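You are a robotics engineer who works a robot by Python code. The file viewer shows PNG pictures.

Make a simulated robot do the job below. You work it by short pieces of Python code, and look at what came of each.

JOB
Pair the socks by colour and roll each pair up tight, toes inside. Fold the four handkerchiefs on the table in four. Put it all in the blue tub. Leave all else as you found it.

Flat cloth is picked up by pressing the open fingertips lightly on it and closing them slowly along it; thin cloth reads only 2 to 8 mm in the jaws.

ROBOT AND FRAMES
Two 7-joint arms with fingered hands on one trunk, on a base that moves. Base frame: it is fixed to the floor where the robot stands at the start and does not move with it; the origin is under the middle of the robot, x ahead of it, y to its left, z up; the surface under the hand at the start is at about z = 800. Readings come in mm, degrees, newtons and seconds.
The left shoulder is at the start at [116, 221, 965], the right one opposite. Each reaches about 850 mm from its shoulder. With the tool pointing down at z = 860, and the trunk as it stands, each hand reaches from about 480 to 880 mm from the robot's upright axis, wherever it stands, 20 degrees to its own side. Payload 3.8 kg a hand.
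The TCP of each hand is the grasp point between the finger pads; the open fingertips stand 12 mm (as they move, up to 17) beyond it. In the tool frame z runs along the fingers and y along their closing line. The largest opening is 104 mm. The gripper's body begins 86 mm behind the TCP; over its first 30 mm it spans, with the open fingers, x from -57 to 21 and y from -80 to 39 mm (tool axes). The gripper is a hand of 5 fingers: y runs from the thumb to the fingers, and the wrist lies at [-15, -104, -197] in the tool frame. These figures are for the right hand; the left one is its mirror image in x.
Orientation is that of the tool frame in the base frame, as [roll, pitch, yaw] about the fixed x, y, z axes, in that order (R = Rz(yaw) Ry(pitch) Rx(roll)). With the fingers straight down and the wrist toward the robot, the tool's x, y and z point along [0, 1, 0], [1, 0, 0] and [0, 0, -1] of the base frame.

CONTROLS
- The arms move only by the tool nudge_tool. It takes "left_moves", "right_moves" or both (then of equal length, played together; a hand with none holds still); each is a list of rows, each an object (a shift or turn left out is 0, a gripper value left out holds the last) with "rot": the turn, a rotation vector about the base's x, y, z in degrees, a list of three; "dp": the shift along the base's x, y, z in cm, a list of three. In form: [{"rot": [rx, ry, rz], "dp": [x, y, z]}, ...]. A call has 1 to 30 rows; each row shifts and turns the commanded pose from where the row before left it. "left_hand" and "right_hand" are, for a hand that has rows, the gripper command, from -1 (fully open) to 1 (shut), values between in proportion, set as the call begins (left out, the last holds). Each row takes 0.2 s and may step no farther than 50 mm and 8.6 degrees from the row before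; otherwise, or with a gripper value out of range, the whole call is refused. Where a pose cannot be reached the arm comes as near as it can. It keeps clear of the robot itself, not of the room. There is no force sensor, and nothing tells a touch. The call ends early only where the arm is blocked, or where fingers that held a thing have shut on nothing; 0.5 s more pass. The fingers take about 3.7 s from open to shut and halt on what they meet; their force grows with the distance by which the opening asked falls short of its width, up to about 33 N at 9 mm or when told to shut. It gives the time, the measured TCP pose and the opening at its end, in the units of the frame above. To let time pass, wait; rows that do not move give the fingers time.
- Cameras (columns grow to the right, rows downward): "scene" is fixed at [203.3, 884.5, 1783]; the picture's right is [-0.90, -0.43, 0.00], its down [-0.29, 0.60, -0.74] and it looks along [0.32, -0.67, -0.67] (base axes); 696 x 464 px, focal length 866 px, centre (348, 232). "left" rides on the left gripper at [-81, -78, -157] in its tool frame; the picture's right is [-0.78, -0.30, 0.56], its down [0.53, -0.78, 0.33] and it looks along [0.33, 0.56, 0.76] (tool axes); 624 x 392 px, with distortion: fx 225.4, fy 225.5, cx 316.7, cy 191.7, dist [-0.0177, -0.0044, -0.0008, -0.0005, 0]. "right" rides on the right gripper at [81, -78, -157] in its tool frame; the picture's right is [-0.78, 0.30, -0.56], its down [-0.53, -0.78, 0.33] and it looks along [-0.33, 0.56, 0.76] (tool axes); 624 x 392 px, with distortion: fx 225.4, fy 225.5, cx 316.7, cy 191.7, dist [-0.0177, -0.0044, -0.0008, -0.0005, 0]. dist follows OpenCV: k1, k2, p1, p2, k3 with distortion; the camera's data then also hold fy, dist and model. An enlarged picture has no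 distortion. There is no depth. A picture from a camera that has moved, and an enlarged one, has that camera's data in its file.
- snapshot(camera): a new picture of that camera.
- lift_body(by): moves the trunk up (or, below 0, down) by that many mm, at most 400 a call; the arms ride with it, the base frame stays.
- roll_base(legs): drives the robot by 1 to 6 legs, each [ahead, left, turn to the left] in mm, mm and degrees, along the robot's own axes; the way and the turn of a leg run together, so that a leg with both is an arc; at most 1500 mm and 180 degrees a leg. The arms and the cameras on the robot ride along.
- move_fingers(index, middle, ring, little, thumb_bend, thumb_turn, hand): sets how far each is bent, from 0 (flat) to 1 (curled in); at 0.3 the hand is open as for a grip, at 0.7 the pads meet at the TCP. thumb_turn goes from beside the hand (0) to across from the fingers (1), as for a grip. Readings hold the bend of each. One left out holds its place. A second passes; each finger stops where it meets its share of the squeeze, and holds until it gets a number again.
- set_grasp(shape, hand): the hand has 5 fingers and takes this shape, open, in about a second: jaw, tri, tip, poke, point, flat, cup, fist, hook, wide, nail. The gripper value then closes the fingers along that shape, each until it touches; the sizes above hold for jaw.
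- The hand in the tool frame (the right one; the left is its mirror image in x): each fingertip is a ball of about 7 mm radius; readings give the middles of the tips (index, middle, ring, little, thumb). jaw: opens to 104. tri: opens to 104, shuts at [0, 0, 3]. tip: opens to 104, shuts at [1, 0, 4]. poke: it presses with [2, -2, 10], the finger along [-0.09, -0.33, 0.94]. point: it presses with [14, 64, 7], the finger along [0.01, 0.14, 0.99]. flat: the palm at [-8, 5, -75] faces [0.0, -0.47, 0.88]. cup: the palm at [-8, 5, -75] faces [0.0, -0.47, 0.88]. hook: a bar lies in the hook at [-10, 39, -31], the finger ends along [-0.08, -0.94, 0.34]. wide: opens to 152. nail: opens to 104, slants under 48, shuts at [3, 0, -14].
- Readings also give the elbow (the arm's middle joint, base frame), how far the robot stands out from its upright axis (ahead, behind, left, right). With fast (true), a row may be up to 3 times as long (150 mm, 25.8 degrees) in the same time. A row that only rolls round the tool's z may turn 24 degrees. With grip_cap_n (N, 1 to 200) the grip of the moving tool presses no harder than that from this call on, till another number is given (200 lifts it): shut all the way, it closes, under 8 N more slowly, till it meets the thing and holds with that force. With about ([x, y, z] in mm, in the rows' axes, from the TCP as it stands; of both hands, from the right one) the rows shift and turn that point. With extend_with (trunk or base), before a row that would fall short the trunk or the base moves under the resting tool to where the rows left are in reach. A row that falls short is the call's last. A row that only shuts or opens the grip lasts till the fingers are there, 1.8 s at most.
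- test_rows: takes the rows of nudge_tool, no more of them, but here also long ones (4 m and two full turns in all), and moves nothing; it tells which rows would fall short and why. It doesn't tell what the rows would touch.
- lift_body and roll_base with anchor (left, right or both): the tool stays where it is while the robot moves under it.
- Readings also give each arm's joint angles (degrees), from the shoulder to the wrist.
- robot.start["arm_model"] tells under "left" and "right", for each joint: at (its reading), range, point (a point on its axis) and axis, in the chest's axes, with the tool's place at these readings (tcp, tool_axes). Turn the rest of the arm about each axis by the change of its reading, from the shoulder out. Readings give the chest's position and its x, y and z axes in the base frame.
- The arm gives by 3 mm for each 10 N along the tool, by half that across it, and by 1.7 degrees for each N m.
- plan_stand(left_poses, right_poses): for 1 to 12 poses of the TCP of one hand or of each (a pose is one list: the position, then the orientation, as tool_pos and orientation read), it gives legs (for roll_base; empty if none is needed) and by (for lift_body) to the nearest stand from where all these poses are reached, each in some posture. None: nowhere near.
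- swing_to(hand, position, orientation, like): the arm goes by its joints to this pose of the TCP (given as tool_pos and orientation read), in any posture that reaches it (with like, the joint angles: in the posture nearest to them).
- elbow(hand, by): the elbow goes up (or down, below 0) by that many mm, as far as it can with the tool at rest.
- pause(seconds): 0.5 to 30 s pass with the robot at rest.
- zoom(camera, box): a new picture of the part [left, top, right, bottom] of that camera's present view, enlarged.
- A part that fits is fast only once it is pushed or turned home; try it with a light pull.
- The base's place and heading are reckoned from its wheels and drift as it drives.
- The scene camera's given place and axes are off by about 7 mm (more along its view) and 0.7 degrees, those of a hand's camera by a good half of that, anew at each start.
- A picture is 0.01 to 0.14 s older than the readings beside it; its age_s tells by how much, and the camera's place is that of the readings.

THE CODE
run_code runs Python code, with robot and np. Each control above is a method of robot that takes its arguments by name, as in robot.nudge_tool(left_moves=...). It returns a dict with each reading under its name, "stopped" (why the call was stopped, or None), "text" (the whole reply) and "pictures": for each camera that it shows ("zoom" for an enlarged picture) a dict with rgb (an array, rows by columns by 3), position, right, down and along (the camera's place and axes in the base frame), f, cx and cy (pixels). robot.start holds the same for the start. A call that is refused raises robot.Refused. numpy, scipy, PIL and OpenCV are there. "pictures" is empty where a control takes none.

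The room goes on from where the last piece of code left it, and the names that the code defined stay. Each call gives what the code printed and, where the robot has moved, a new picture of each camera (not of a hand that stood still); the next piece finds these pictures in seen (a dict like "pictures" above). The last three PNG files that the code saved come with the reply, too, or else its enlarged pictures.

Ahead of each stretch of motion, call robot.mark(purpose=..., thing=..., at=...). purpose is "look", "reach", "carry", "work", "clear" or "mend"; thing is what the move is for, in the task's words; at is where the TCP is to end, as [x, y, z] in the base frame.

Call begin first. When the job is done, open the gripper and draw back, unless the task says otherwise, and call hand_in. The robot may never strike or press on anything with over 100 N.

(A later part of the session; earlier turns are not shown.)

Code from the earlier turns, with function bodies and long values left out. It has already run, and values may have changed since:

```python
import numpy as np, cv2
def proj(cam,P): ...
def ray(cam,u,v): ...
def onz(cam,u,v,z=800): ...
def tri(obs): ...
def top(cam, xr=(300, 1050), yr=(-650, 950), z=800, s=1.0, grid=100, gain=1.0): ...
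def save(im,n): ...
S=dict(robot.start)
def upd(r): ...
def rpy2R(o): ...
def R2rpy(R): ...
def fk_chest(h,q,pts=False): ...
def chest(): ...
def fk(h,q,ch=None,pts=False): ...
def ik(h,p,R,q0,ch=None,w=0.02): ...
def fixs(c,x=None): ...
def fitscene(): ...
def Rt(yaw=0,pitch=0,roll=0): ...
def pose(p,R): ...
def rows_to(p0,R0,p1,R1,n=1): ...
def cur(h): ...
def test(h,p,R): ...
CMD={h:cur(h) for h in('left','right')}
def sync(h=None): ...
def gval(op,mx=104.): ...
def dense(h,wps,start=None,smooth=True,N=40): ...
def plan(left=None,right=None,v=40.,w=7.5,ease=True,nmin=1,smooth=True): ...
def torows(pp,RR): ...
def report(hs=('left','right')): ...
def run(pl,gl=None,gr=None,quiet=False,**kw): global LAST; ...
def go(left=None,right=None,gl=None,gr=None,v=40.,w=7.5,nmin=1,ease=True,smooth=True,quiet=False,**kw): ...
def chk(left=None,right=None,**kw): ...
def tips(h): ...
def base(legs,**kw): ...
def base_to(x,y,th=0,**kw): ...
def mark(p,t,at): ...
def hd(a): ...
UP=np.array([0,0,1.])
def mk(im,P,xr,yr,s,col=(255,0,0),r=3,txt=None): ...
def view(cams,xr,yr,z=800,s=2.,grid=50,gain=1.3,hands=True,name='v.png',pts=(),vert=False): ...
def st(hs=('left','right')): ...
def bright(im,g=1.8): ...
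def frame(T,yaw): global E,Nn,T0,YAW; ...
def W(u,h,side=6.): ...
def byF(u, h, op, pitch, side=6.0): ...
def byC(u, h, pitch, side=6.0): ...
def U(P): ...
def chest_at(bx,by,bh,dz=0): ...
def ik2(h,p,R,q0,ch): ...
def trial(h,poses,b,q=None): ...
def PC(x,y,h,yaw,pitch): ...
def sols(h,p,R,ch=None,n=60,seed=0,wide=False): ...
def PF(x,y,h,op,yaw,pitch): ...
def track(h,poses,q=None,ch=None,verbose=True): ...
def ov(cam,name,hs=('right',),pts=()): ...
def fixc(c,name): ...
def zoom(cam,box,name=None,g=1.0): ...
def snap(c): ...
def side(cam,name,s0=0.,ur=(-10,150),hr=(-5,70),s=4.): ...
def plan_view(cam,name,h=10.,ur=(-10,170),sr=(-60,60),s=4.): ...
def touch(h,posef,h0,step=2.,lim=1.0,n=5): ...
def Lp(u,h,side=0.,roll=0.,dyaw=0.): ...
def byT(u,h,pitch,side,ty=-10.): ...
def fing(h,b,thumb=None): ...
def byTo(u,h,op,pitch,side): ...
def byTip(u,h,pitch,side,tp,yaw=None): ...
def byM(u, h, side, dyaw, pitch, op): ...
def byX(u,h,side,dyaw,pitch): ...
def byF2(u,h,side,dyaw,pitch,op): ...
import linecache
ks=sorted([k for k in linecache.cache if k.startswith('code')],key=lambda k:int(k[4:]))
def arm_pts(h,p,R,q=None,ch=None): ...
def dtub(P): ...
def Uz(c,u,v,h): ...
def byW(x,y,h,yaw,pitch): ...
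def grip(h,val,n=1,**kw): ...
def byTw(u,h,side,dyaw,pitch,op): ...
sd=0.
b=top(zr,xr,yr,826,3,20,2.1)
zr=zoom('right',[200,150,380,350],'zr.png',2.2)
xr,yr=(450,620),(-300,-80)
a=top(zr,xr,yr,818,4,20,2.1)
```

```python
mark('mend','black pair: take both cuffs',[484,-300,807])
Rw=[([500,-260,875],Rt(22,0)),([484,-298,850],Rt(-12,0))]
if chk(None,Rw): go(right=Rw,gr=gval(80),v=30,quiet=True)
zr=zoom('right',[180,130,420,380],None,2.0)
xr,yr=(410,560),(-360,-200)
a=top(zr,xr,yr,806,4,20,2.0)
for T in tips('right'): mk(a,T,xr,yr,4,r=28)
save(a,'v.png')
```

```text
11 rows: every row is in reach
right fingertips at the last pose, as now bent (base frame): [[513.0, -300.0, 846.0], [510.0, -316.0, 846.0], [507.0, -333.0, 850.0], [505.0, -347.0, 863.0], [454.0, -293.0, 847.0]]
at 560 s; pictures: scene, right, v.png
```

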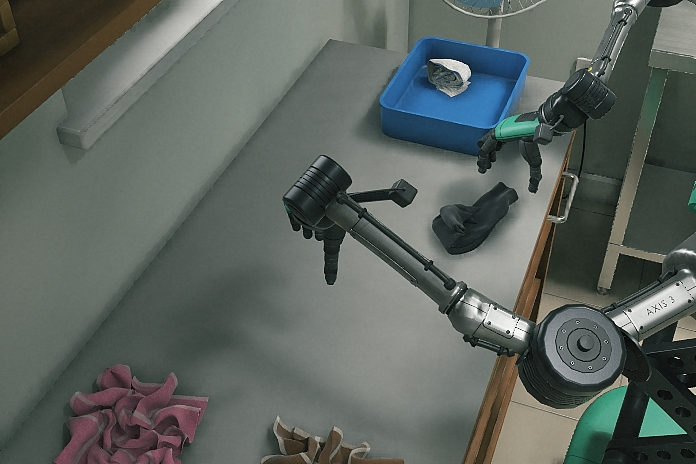

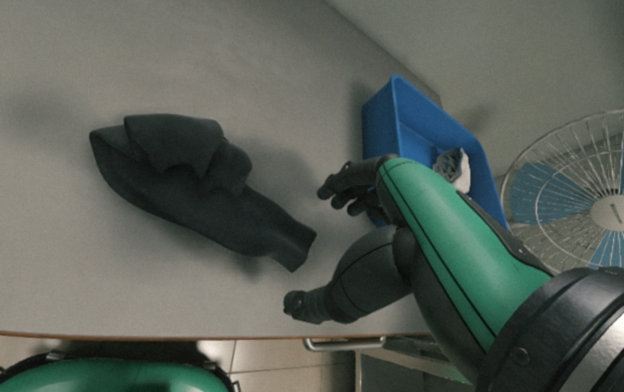

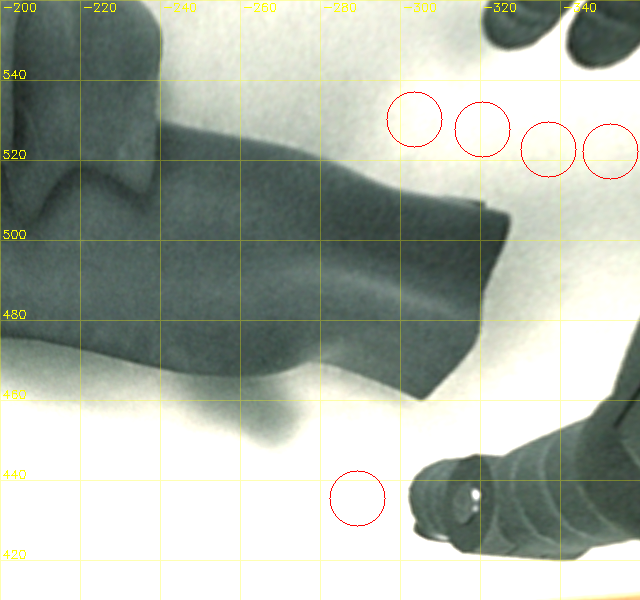

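```python
go(right=[([488,-294,815],Rt(-12,0)),([488,-294,807.8],Rt(-12,0))],v=[20,8],quiet=True); st(('right',))
grip('right',1.0)
Rw=[([500,-262,880],Rt(-12,3)),([540,-175,1000],Rt(-13,12)),([590,-80,1105],Rt(-14,20))]
if chk(None,Rw): go(right=Rw,v=32,quiet=True)
cl=snap('left'); zl=zoom('left',[260,0,440,150],'zl.png',1.9)
z=zoom('scene',[340,60,500,250],'z.png',1.7)
```

```text
right cmd z 807.8 err [ 0.3 -1.5  0.8] rot [ 0.  -0.3  0.1] tipz [804.7 805.  809.2 824.2 805.5] open 78.7 [0.39, 0.4, 0.39, 0.39, 0.4, 0.99]
right opening 0.0 [0.69, 0.7, 0.72, 0.72, 0.7, 1.0]
11 rows: every row is in reach
right fingertips at the last pose, as now bent (base frame): [[597.0, -77.0, 1102.0], [593.0, -93.0, 1102.0], [582.0, -108.0, 1104.0], [577.0, -122.0, 1117.0], [578.0, -79.0, 1095.0]]
at 568 s; pictures: scene, right, zl.png, z.png
```

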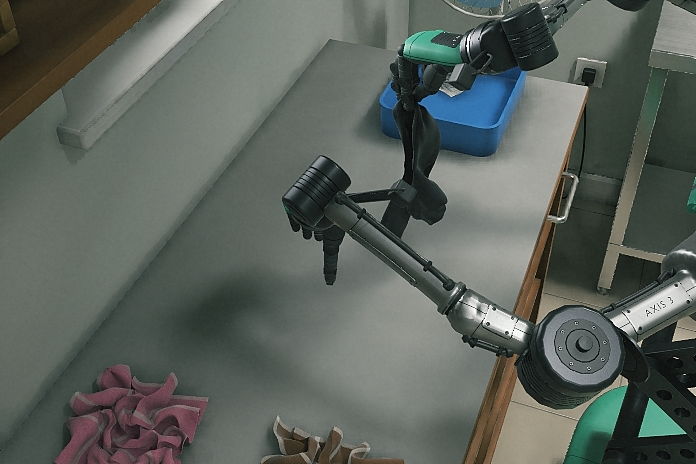

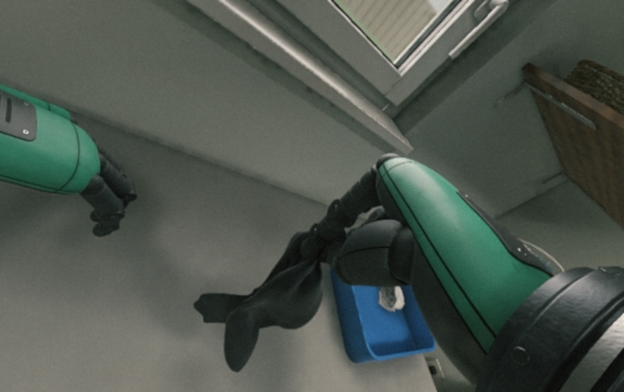

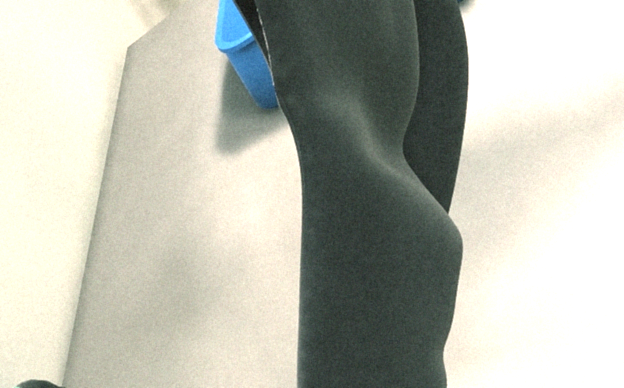

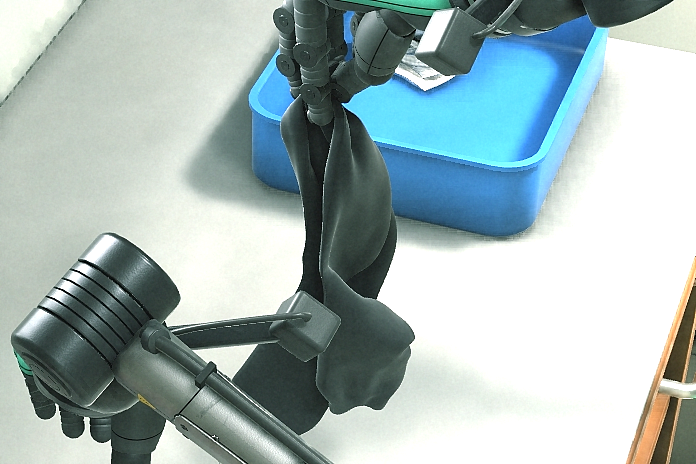

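```python
r=upd(robot.pause(seconds=1.0))
cl=snap('left'); save(bright(cl['rgb'],1.7),'l.png')
z=zoom('scene',[340,70,500,270],'z.png',1.8)
zr=zoom('right',[170,190,390,392],'zr.png',2.3)
```

```text
at 573 s; pictures: scene, l.png, z.png, zr.png
```

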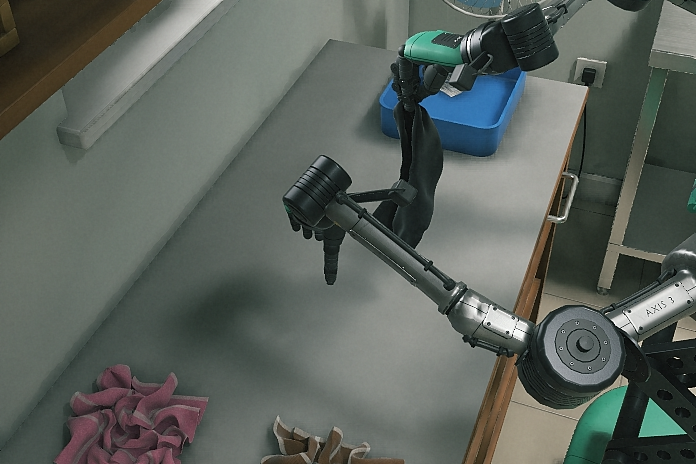

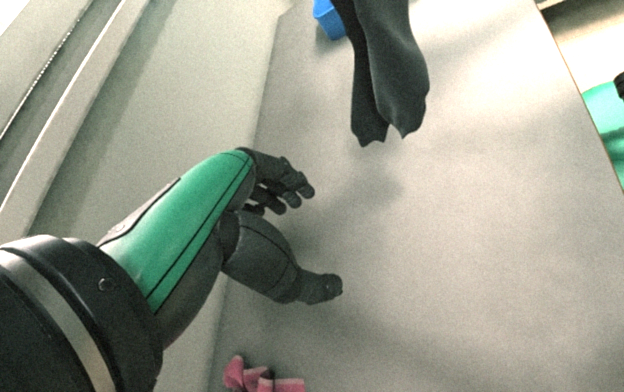

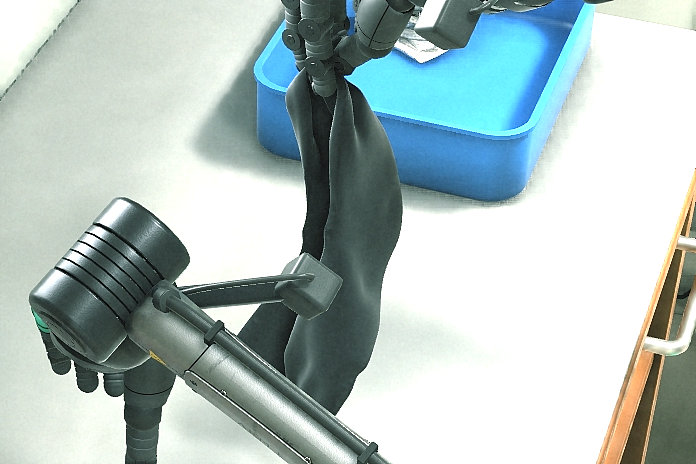

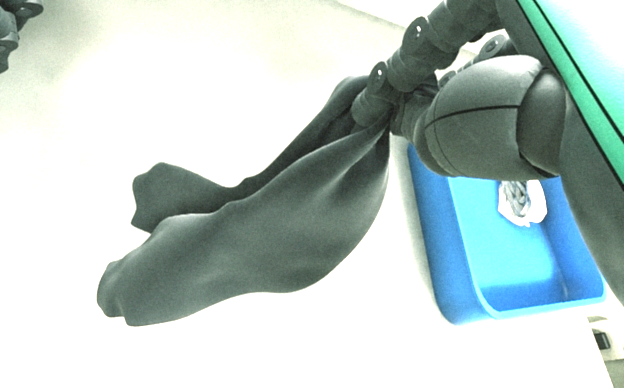

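```python
Rw=[([612,-45,1046],Rt(-14,16)),([578,-125,955],Rt(-14,8)),([532,-220,864],Rt(-14,2)),([503,-274,826],Rt(-13,0)),([489,-303,812],Rt(-12,0))]
mark('mend','black pair: lay it out flat',Rw[-1][0])
if chk(None,Rw): go(right=Rw,v=[24,20,20,18,14],quiet=True)
z=zoom('scene',[380,160,550,280],'z.png',1.6)
cl=snap('left'); zl=zoom('left',[300,0,520,180],'zl.png',1.8)
cr=snap('right'); view([cr,cl],(420,700),(-340,0),z=808,s=1.8,grid=50,gain=1.7,hands=False)
```

```text
13 rows: every row is in reach
right fingertips at the last pose, as now bent (base frame): [[480.0, -297.0, 813.0], [499.0, -318.0, 804.0], [486.0, -332.0, 811.0], [482.0, -347.0, 824.0], [483.0, -316.0, 811.0]]
at 579 s; pictures: scene, right, z.png, zl.png, v.png
```

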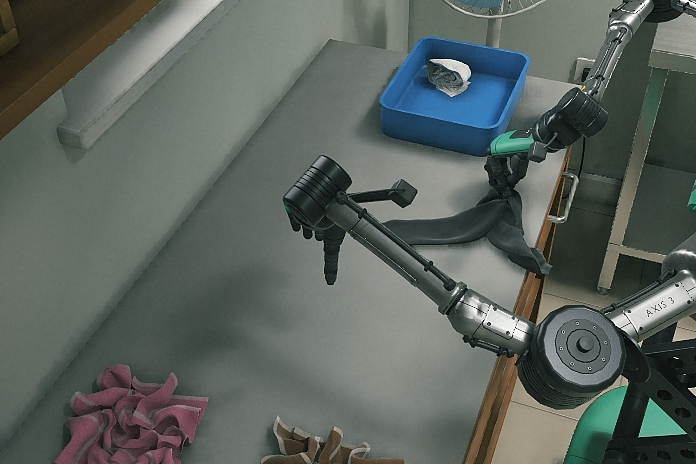

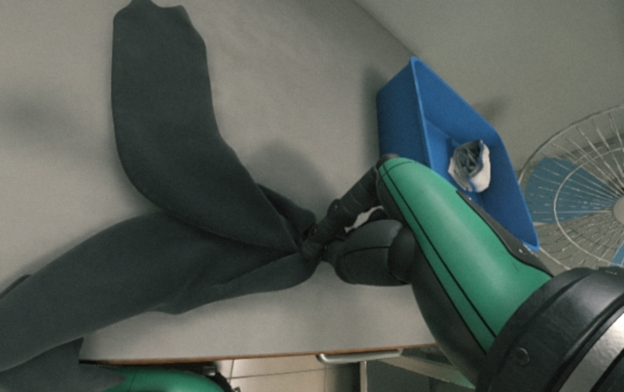

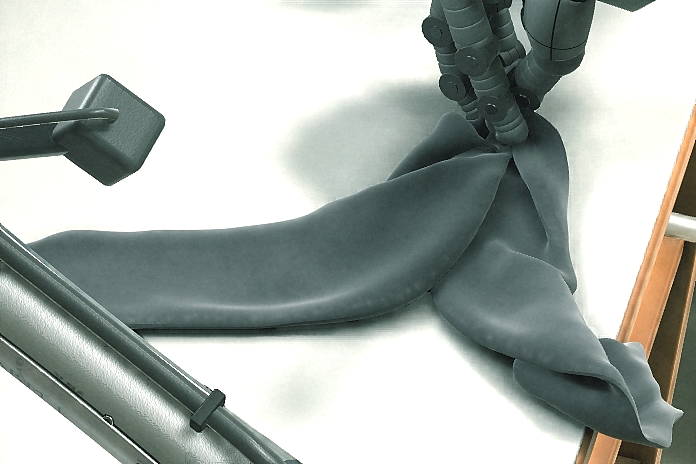

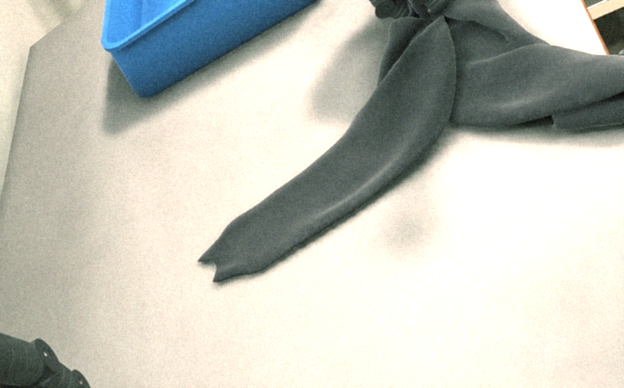

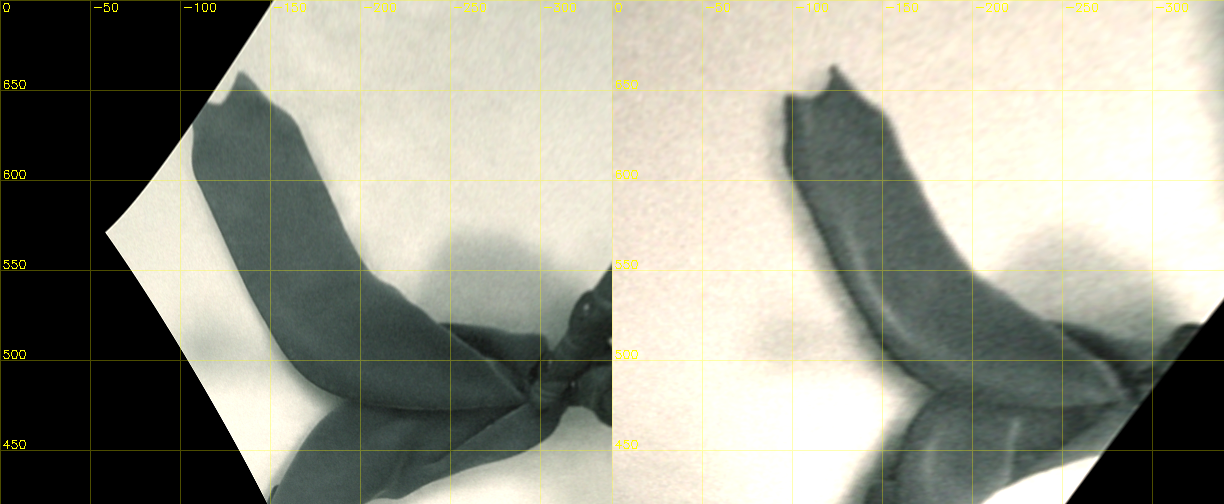

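```python
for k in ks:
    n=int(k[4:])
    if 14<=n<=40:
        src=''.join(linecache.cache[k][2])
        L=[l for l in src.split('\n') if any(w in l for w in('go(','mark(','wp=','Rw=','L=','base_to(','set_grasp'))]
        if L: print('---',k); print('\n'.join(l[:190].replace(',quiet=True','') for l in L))
z=zoom('scene',[460,170,590,300],'z.png',1.7)
zr=zoom('right',[0,170,350,392],'zr.png',2.0)
```

```text
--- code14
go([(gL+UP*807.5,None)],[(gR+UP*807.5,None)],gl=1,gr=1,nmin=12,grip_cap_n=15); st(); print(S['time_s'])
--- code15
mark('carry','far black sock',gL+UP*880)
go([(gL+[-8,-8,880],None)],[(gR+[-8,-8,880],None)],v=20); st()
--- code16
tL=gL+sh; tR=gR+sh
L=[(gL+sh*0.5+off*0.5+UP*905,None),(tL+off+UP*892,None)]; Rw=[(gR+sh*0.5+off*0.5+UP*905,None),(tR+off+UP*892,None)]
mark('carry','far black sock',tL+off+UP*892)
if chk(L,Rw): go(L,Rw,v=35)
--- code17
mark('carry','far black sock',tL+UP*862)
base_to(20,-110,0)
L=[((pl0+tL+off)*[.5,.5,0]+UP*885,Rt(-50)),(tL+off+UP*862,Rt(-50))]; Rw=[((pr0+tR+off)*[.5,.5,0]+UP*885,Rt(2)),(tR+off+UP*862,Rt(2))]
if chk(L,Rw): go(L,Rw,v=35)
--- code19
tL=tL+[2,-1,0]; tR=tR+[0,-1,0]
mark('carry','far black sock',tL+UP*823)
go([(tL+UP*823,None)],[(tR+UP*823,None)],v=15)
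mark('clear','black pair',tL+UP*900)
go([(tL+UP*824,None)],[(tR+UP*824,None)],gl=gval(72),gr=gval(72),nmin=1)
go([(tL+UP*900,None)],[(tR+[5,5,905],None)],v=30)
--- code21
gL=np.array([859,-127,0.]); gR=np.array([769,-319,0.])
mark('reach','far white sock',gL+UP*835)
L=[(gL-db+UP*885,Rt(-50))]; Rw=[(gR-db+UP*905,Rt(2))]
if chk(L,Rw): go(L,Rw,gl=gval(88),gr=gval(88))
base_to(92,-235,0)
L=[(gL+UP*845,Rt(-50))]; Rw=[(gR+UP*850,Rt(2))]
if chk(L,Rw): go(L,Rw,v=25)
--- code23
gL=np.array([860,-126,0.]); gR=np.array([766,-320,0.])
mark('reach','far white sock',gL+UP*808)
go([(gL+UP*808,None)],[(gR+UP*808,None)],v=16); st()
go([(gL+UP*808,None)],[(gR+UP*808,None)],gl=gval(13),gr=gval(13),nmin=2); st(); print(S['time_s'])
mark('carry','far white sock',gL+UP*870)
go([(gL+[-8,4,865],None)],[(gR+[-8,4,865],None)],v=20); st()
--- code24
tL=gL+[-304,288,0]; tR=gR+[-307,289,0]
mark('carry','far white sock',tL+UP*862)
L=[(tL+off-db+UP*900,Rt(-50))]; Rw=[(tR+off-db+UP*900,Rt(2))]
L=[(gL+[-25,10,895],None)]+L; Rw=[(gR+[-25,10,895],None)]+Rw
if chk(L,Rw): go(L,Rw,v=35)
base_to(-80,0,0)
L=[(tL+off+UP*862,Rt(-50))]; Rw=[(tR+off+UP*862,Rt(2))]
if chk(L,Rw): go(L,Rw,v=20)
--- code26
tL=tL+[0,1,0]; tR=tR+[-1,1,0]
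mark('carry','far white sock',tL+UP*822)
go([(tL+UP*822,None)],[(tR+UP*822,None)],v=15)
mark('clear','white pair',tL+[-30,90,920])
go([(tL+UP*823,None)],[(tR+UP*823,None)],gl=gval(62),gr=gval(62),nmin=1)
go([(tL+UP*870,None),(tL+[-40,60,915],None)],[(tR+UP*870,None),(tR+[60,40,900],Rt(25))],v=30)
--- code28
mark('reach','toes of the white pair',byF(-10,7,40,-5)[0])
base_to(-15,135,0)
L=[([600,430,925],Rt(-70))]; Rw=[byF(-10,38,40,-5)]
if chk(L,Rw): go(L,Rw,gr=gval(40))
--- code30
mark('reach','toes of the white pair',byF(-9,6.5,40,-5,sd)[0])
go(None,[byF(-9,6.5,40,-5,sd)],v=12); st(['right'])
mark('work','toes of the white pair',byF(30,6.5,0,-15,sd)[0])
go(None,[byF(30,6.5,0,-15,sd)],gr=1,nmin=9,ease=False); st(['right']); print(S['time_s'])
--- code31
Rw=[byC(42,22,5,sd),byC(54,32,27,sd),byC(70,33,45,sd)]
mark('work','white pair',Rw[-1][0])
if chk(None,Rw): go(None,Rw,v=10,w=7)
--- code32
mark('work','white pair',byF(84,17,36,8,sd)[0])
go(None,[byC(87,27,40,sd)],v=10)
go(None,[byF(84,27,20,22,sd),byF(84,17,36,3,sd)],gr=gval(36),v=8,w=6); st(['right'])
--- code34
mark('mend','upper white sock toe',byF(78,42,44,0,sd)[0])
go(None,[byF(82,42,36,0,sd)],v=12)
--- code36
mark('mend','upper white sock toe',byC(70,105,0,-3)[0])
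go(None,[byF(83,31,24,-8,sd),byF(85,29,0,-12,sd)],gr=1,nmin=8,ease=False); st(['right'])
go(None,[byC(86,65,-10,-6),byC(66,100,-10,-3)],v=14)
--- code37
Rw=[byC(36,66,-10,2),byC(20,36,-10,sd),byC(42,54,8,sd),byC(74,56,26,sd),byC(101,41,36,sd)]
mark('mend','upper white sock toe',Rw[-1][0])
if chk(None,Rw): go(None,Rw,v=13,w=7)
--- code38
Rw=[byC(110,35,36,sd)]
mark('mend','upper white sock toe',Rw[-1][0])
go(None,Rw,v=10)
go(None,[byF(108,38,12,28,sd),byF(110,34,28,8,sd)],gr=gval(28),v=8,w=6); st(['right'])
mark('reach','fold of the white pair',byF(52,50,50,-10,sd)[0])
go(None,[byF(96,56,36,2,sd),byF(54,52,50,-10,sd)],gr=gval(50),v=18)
at 579 s; pictures: z.png, zr.png
```

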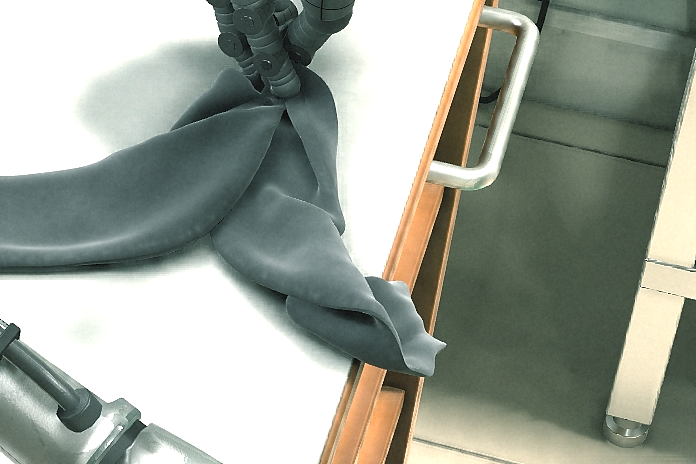

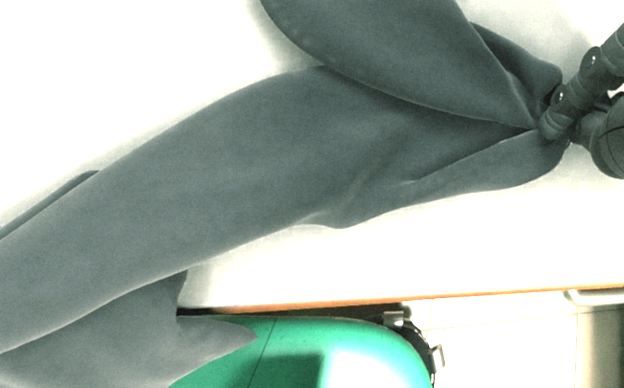

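```python
frame([652,-118],27.); sd=0.
mark('reach','toe of the lower black sock',byF(-10,50,34,-4,sd)[0])
p=CMD['right'][0]
go(right=[(p+UP*2,None)],gr=gval(62),nmin=9,quiet=True); print(S['right_opening'])
Rw=[(p+[3,4,60],Rt(-8,0)),([555,-215,895],Rt(12,0)),byF(-8,55,34,-4,sd)]
if chk(None,Rw): go(right=Rw,gr=gval(35),v=34,quiet=True)
st(('right',))
zr=zoom('right',[200,180,390,340],None,1.9)
plan_view({**zr,'rgb':bright(zr['rgb'],1.9)},'pv.png',h=5,ur=(-30,150),sr=(-55,55),s=5);
z=zoom('scene',[380,160,580,300],'z.png',1.6)
```

```text
62.4
9 rows: every row is in reach
right fingertips at the last pose, as now bent (base frame): [[669.0, -104.0, 850.0], [676.0, -119.0, 850.0], [684.0, -134.0, 854.0], [694.0, -146.0, 866.0], [603.0, -144.0, 857.0]]
right cmd z 857.7 err [-0.4 -2.  -0.3] rot [-0.3 -0.1 -0.2] tipz [851.9 852.2 855.5 867.4 856.2] open 34.0 [0.57, 0.56, 0.56, 0.57, 0.57, 1.0]
at 585 s; pictures: scene, right, pv.png, z.png
```

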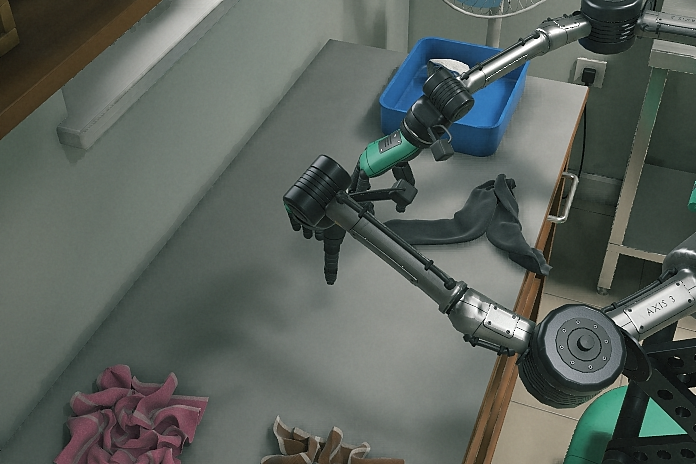

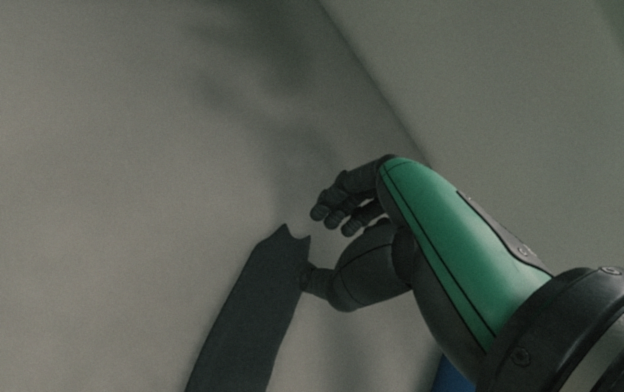

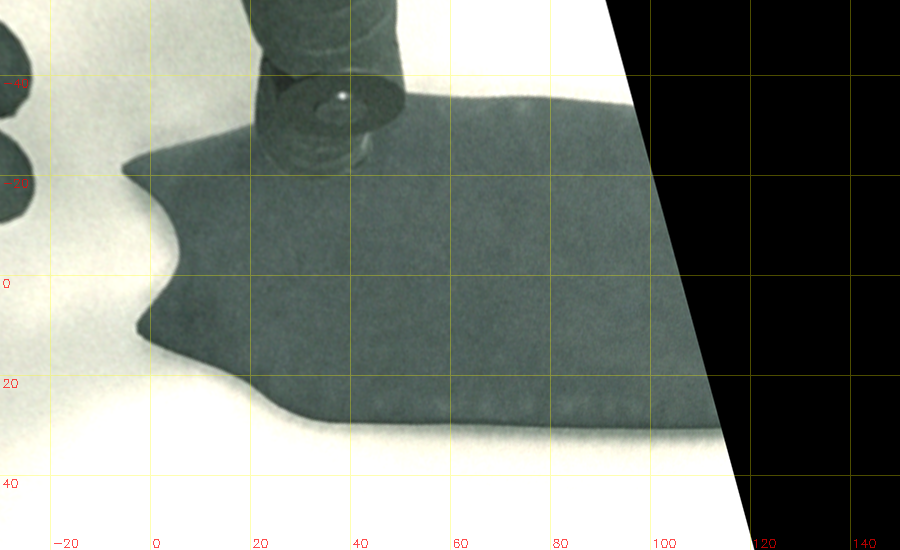

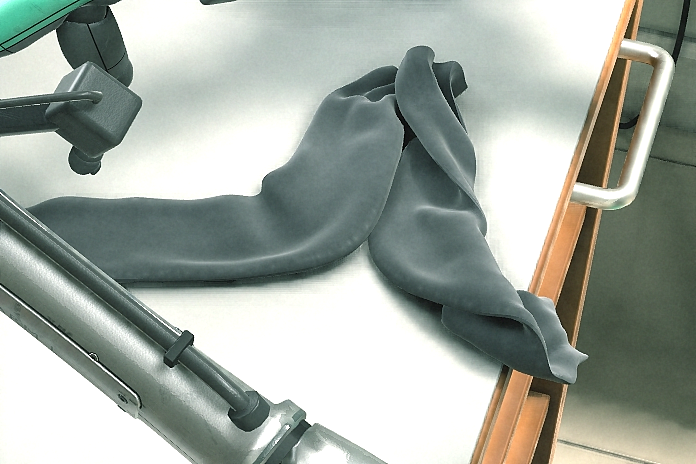

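```python
sd=-2.
go(right=[byF(-16,20,35,-4,sd),byF(-16,6.0,35,-4,sd)],v=[18,8],quiet=True); st(('right',)); print([U(t) for t in tips('right')])
mark('work','lower black sock: scoop the toe',byF(20,6,0,-30,sd)[0])
wp=[byF(-6,5.8,25,-8,sd),byF(4,5.9,15,-17,sd)]
go(right=wp,gr=gval(17),nmin=4,ease=False,quiet=True); st(('right',)); print([U(t) for t in tips('right')])
zl=zoom('left',[320,65,410,130],'zl.png',1.8)
zr=zoom('right',[250,180,380,300],'zr.png',2.2)
```

```text
right cmd z 808.7 err [ 0.1 -1.7  0.2] rot [-0.2 -0.2 -0.2] tipz [803.5 803.2 807.  818.9 807.6] open 34.0 [0.57, 0.57, 0.56, 0.57, 0.57, 1.0]
[array([-15.9,   2.3,   6.5]), array([-15. , -14.9,   6.2]), array([-16.3, -32. ,  10. ]), array([-19.3, -46.6,  21.9]), array([34.3, -3.6, 10.6])]
right cmd z 811.0 err [-0.  -0.6  0.1] rot [ 0.2 -0.2 -0.1] tipz [803.7 804.6 806.3 817.8 812.8] open 17.8 [0.65, 0.65, 0.65, 0.65, 0.63, 1.0]
[array([3.6, 2.8, 6.7]), array([  3.9, -13.7,   7.6]), array([  3.8, -30.7,   9.3]), array([ -1.7, -45.8,  20.8]), array([28.8, -0.6, 15.8])]
at 587 s; pictures: scene, right, zl.png, zr.png
```

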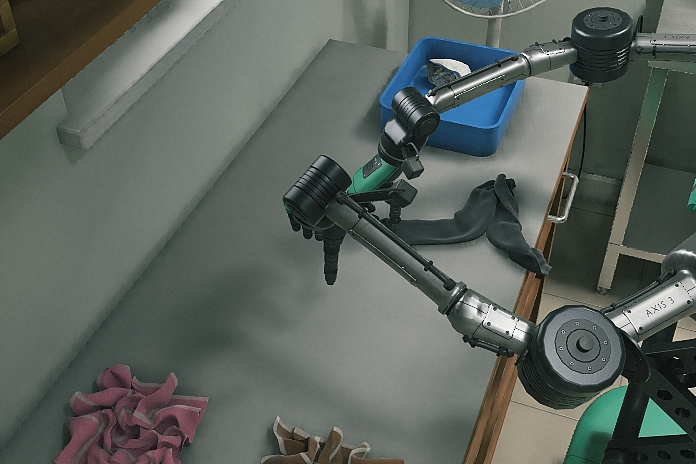

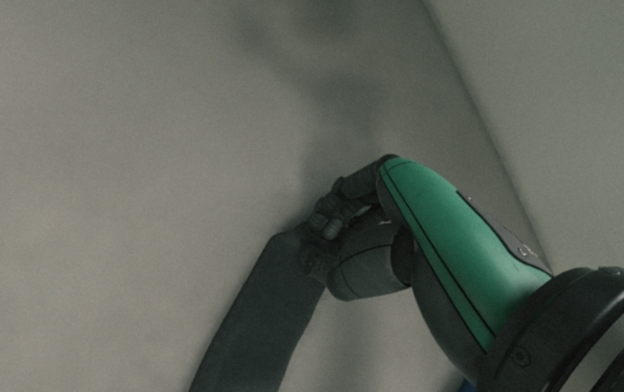

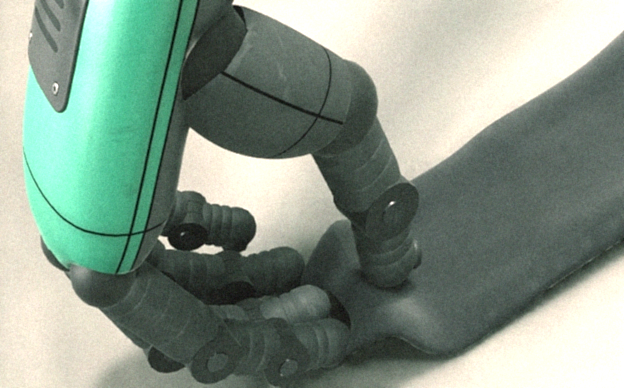

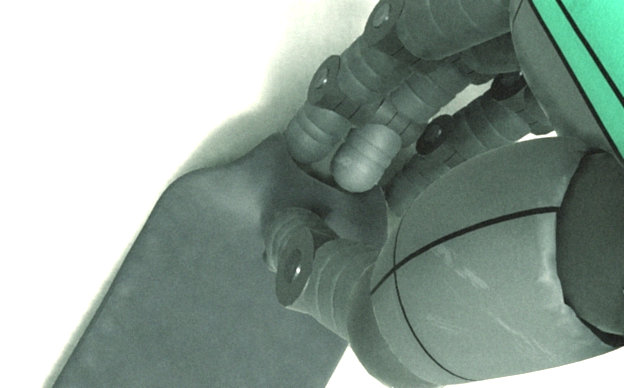

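```python
r=upd(robot.move_fingers(thumb_bend=0.52,hand='right'))
go(right=[byF(5,5.9,12,-7,sd)],quiet=True); print([U(t) for t in tips('right')])
r=upd(robot.move_fingers(index=.68,middle=.68,ring=.68,little=.68,thumb_bend=0.68,hand='right')); print([U(t) for t in tips('right')],S['right_opening'],S['right_bend'])
zl=zoom('left',[320,65,410,130],'zl0.png',1.8)
go(right=[byC(22,24,0,sd),byC(32,38,14,sd)],v=10,w=6,quiet=True); print([U(t) for t in tips('right')],S['right_opening'])
zl=zoom('left',[325,55,415,120],'zl.png',1.8)
zr=zoom('right',[250,180,380,300],'zr.png',2.2)
```

```text
[array([4.9, 1.5, 6.2]), array([  3.9, -15.3,   5.9]), array([  3. , -31.4,   9.3]), array([ -0.8, -47. ,  21.5]), array([48.9, -6.6, 13.2])]
[array([8.8, 3.1, 7.1]), array([ 13.3, -15.5,   7.2]), array([  9.1, -30.9,   9.5]), array([  4.8, -46.3,  21.4]), array([29.9, -1.9,  9. ])] 6.5 [0.69, 0.7, 0.68, 0.67, 0.69, 1.0]
[array([23.9,  2. , 39.7]), array([ 27.2, -16.2,  39.3]), array([ 24.1, -31.6,  42.8]), array([ 24.2, -47.1,  55.4]), array([43.3, -2.5, 35.2])] 5.6
at 592 s; pictures: scene, right, zl0.png, zl.png, zr.png
```

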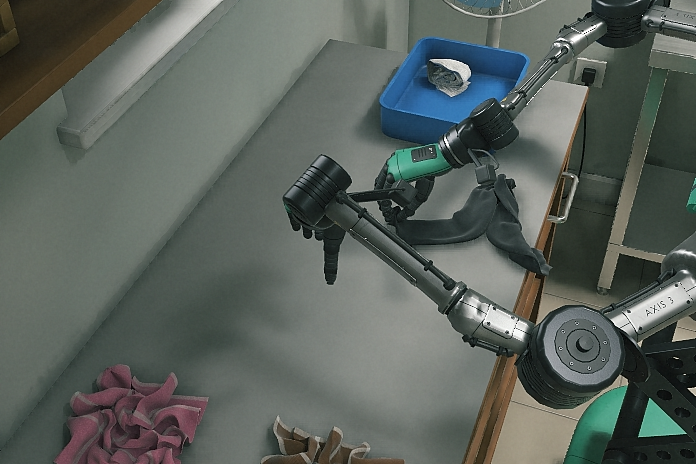

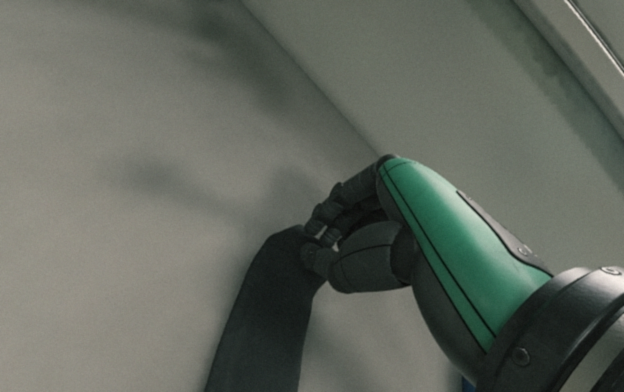

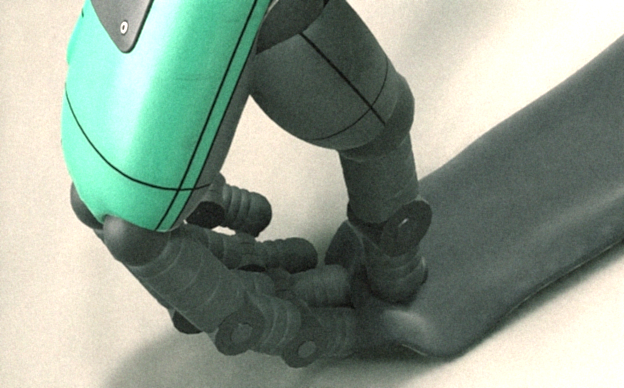

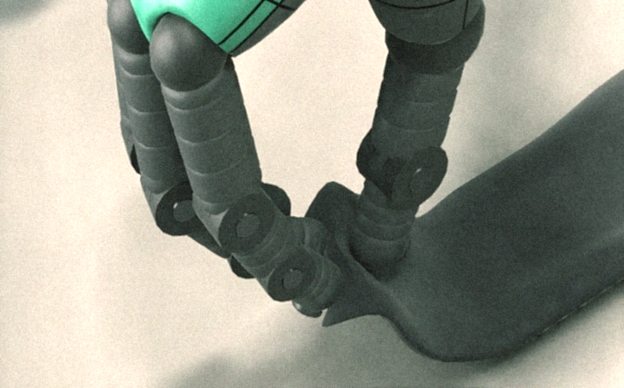

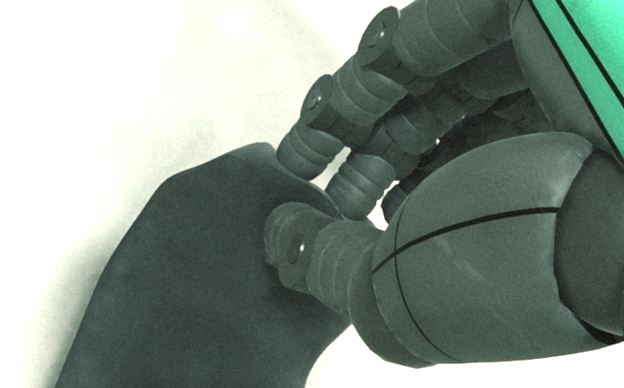

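```python
import time, linecache
report(('left','right'))
```

```text
left: tcp [618.  111.6 961.5] err [ 0.5 -2.1  0.9] rot [0.1 0.1 0. ] open 70.8 elbow [ 264.  236. 1061.] q [ 81  60 -50  77 102 -84 -47]
right: tcp [ 624.1 -136.8  838.3] err [ 0.6 -2.1 -0.6] rot [ 0.2  0.1 -0.1] open 5.6 elbow [ 385. -519. 1077.] q [  98   19 -102   94   37  -50   72]
at 592 s; pictures: none, as the robot has not moved
```

```python
cs=snap('scene'); cl=snap('left'); cr=snap('right')
save(bright(cs['rgb'],1.3),'a.png'); save(bright(np.concatenate([cl['rgb'],cr['rgb']],0),1.3),'b.png')
view([cs,cl,cr],(360,760),(-420,40),s=1.4,grid=50,gain=1.6,name='c.png')
print(S.keys())
print(tips('right'))
```

```text
dict_keys(['stopped', 'text', 'time_s', 'left_tool_pos', 'left_orientation', 'left_opening', 'left_shape', 'left_bend', 'left_fingertips', 'left_joint angles', 'left_elbow', 'right_tool_pos', 'right_orientation', 'right_opening', 'right_shape', 'right_bend', 'right_fingertips', 'right_joint angles', 'right_elbow', 'trunk travel left (down, up)', 'robot x, y, heading', 'stands out', 'chest position', 'chest axes', 'pictures', 'arm_model', "left joints allow a turn about the tool's z of", "right joints allow a turn about the tool's z of"])
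[[ 629.79366236 -127.06488537  836.66606241]
 [ 635.15061135 -144.75411429  836.31353211]
 [ 644.91587705 -157.08224806  839.82304822]
 [ 651.75900887 -170.92837796  852.40542614]
 [ 614.56194515 -139.93314198  832.22390494]]
at 592 s; pictures: a.png, b.png, c.png
```

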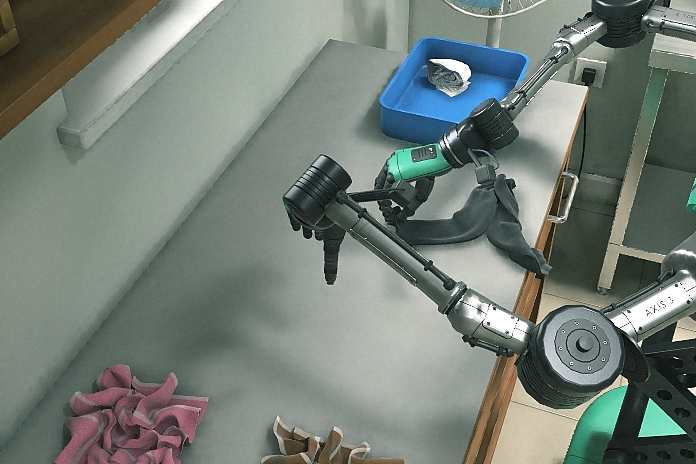

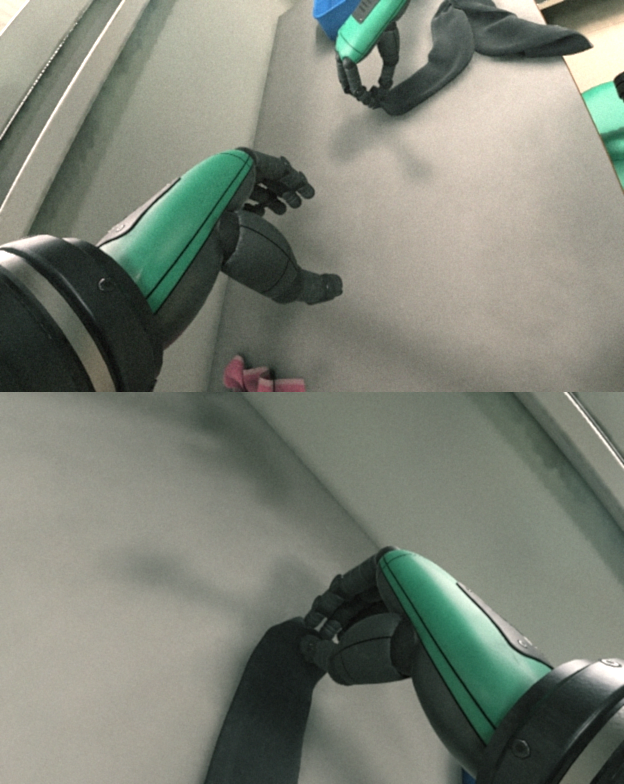

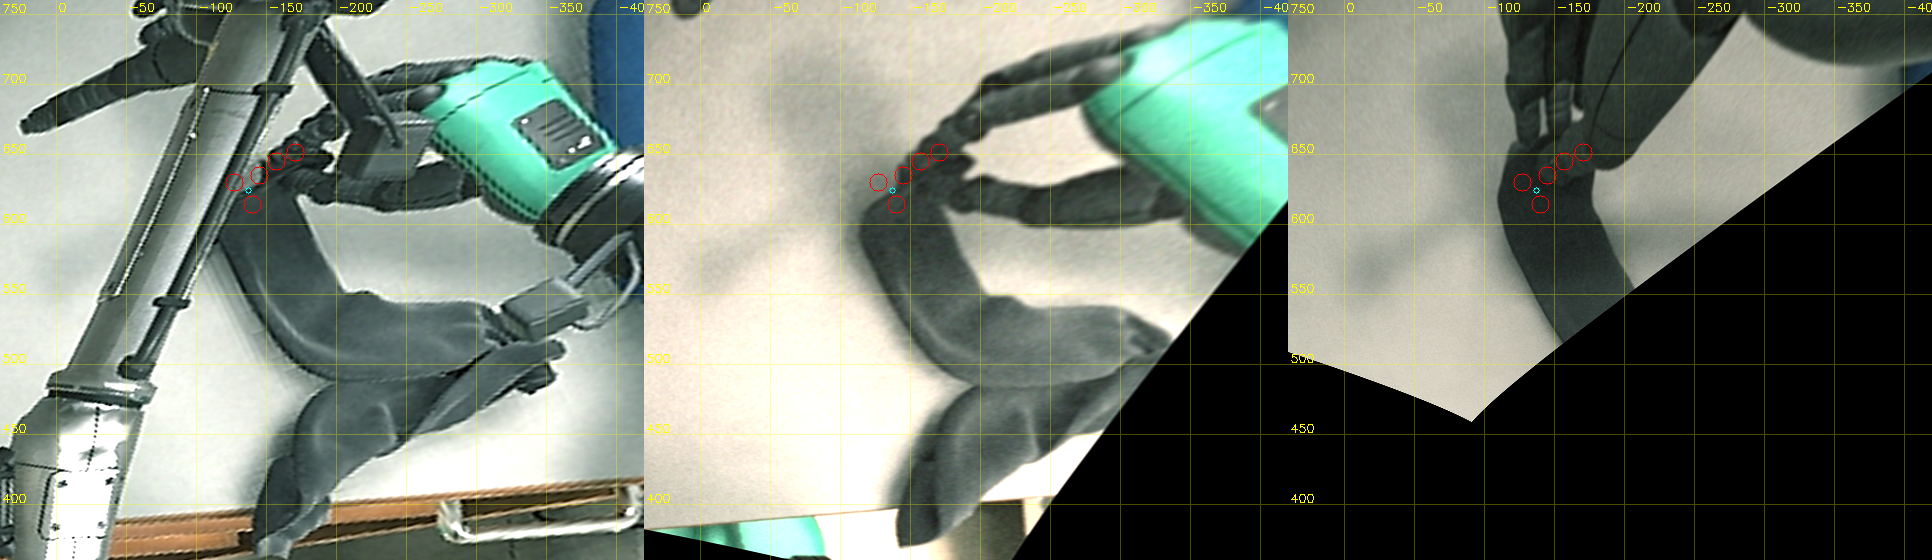

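```python
z1=zoom('left',[320,45,460,150],'a.png',1.8)
z2=zoom('right',[230,170,400,300],'b.png',2.0)
z3=zoom('scene',[390,150,580,290],'c.png',1.6)
```

```text
at 592 s; pictures: a.png, b.png, c.png
```

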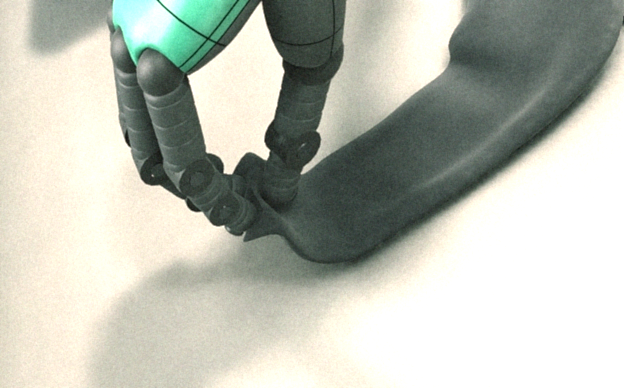

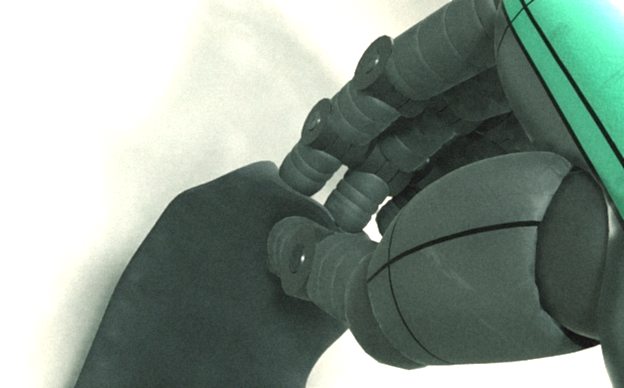

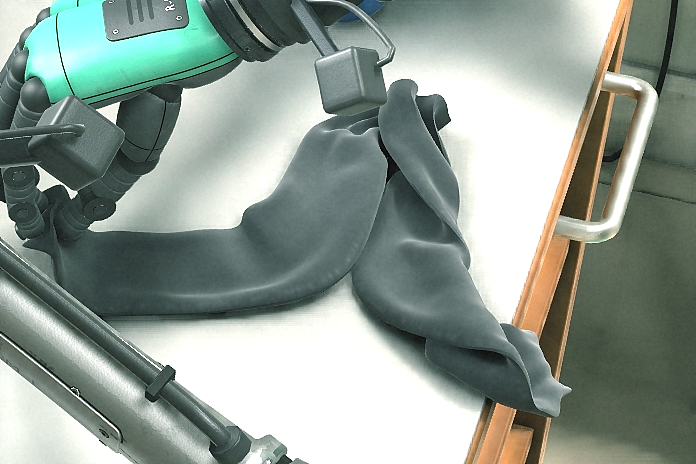

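```python
sd=-2
P=[byC(60,52,20,sd),byC(100,52,28,sd),byC(132,36,34,sd),byC(146,22,36,sd)]
chk(None,P)
mark('work','black sock: fold the toe over',P[-1][0])
go(right=P,v=22)
report(('right',))
z1=zoom('left',[340,20,480,125],'a.png',1.8)
z2=zoom('right',[200,170,400,330],'b.png',2.0)
z3=zoom('scene',[390,150,580,290],'c.png',1.6)
```

```text
5 rows: every row is in reach
right fingertips at the last pose, as now bent (base frame): [[526.0, -179.0, 823.0], [532.0, -196.0, 822.0], [541.0, -210.0, 826.0], [543.0, -226.0, 839.0], [514.0, -191.0, 812.0]]
right: tcp [ 520.5 -188.7  821.8] err [-0.2 -1.6 -0.4] rot [-0.   0.1 -0. ] open 5.6 elbow [ 331. -609. 1014.] q [  83   38 -107  124  -17  -62   97]
right: tcp [ 520.5 -188.7  821.8] err [-0.2 -1.6 -0.4] rot [-0.   0.1 -0. ] open 5.6 elbow [ 331. -609. 1014.] q [  83   38 -107  124  -17  -62   97]
at 594 s; pictures: scene, right, a.png, b.png, c.png
```

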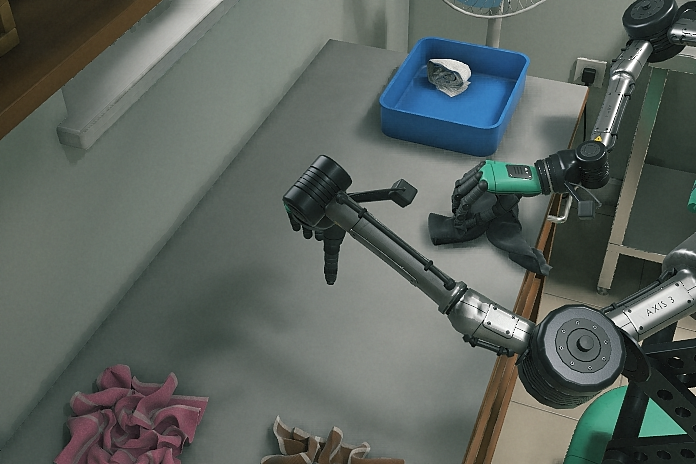

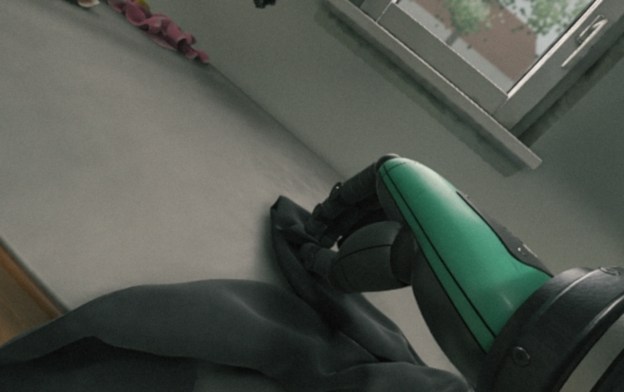

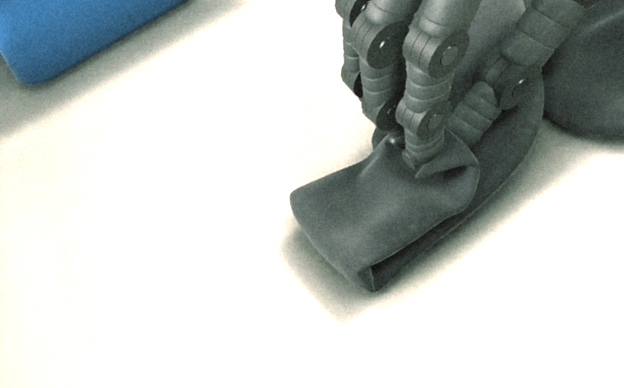

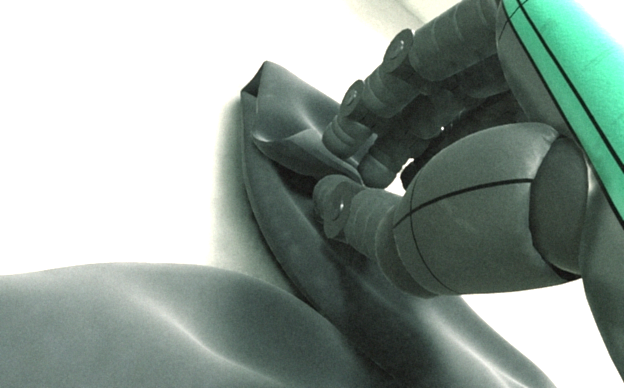

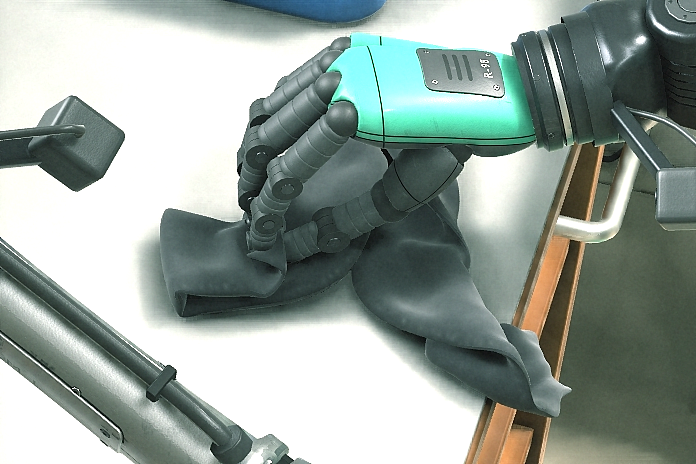

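```python
mark('clear','black sock: let the toe go',cur('right')[0])
fing('right',0.48)
print([U(t) for t in tips('right')])
z1=zoom('left',[380,30,480,105],'a.png',1.8)
z2=zoom('right',[230,170,400,310],'b.png',2.0)
z3=zoom('scene',[410,180,520,260],'c.png',1.6)
```

```text
[array([117.9,   2.7,  42.7]), array([118.2, -14.1,  42.2]), array([118.9, -31.9,  45.1]), array([125.1, -46.5,  56.2]), array([155.9,  -1.7,  15.2])]
at 595 s; pictures: scene, right, a.png, b.png, c.png
```

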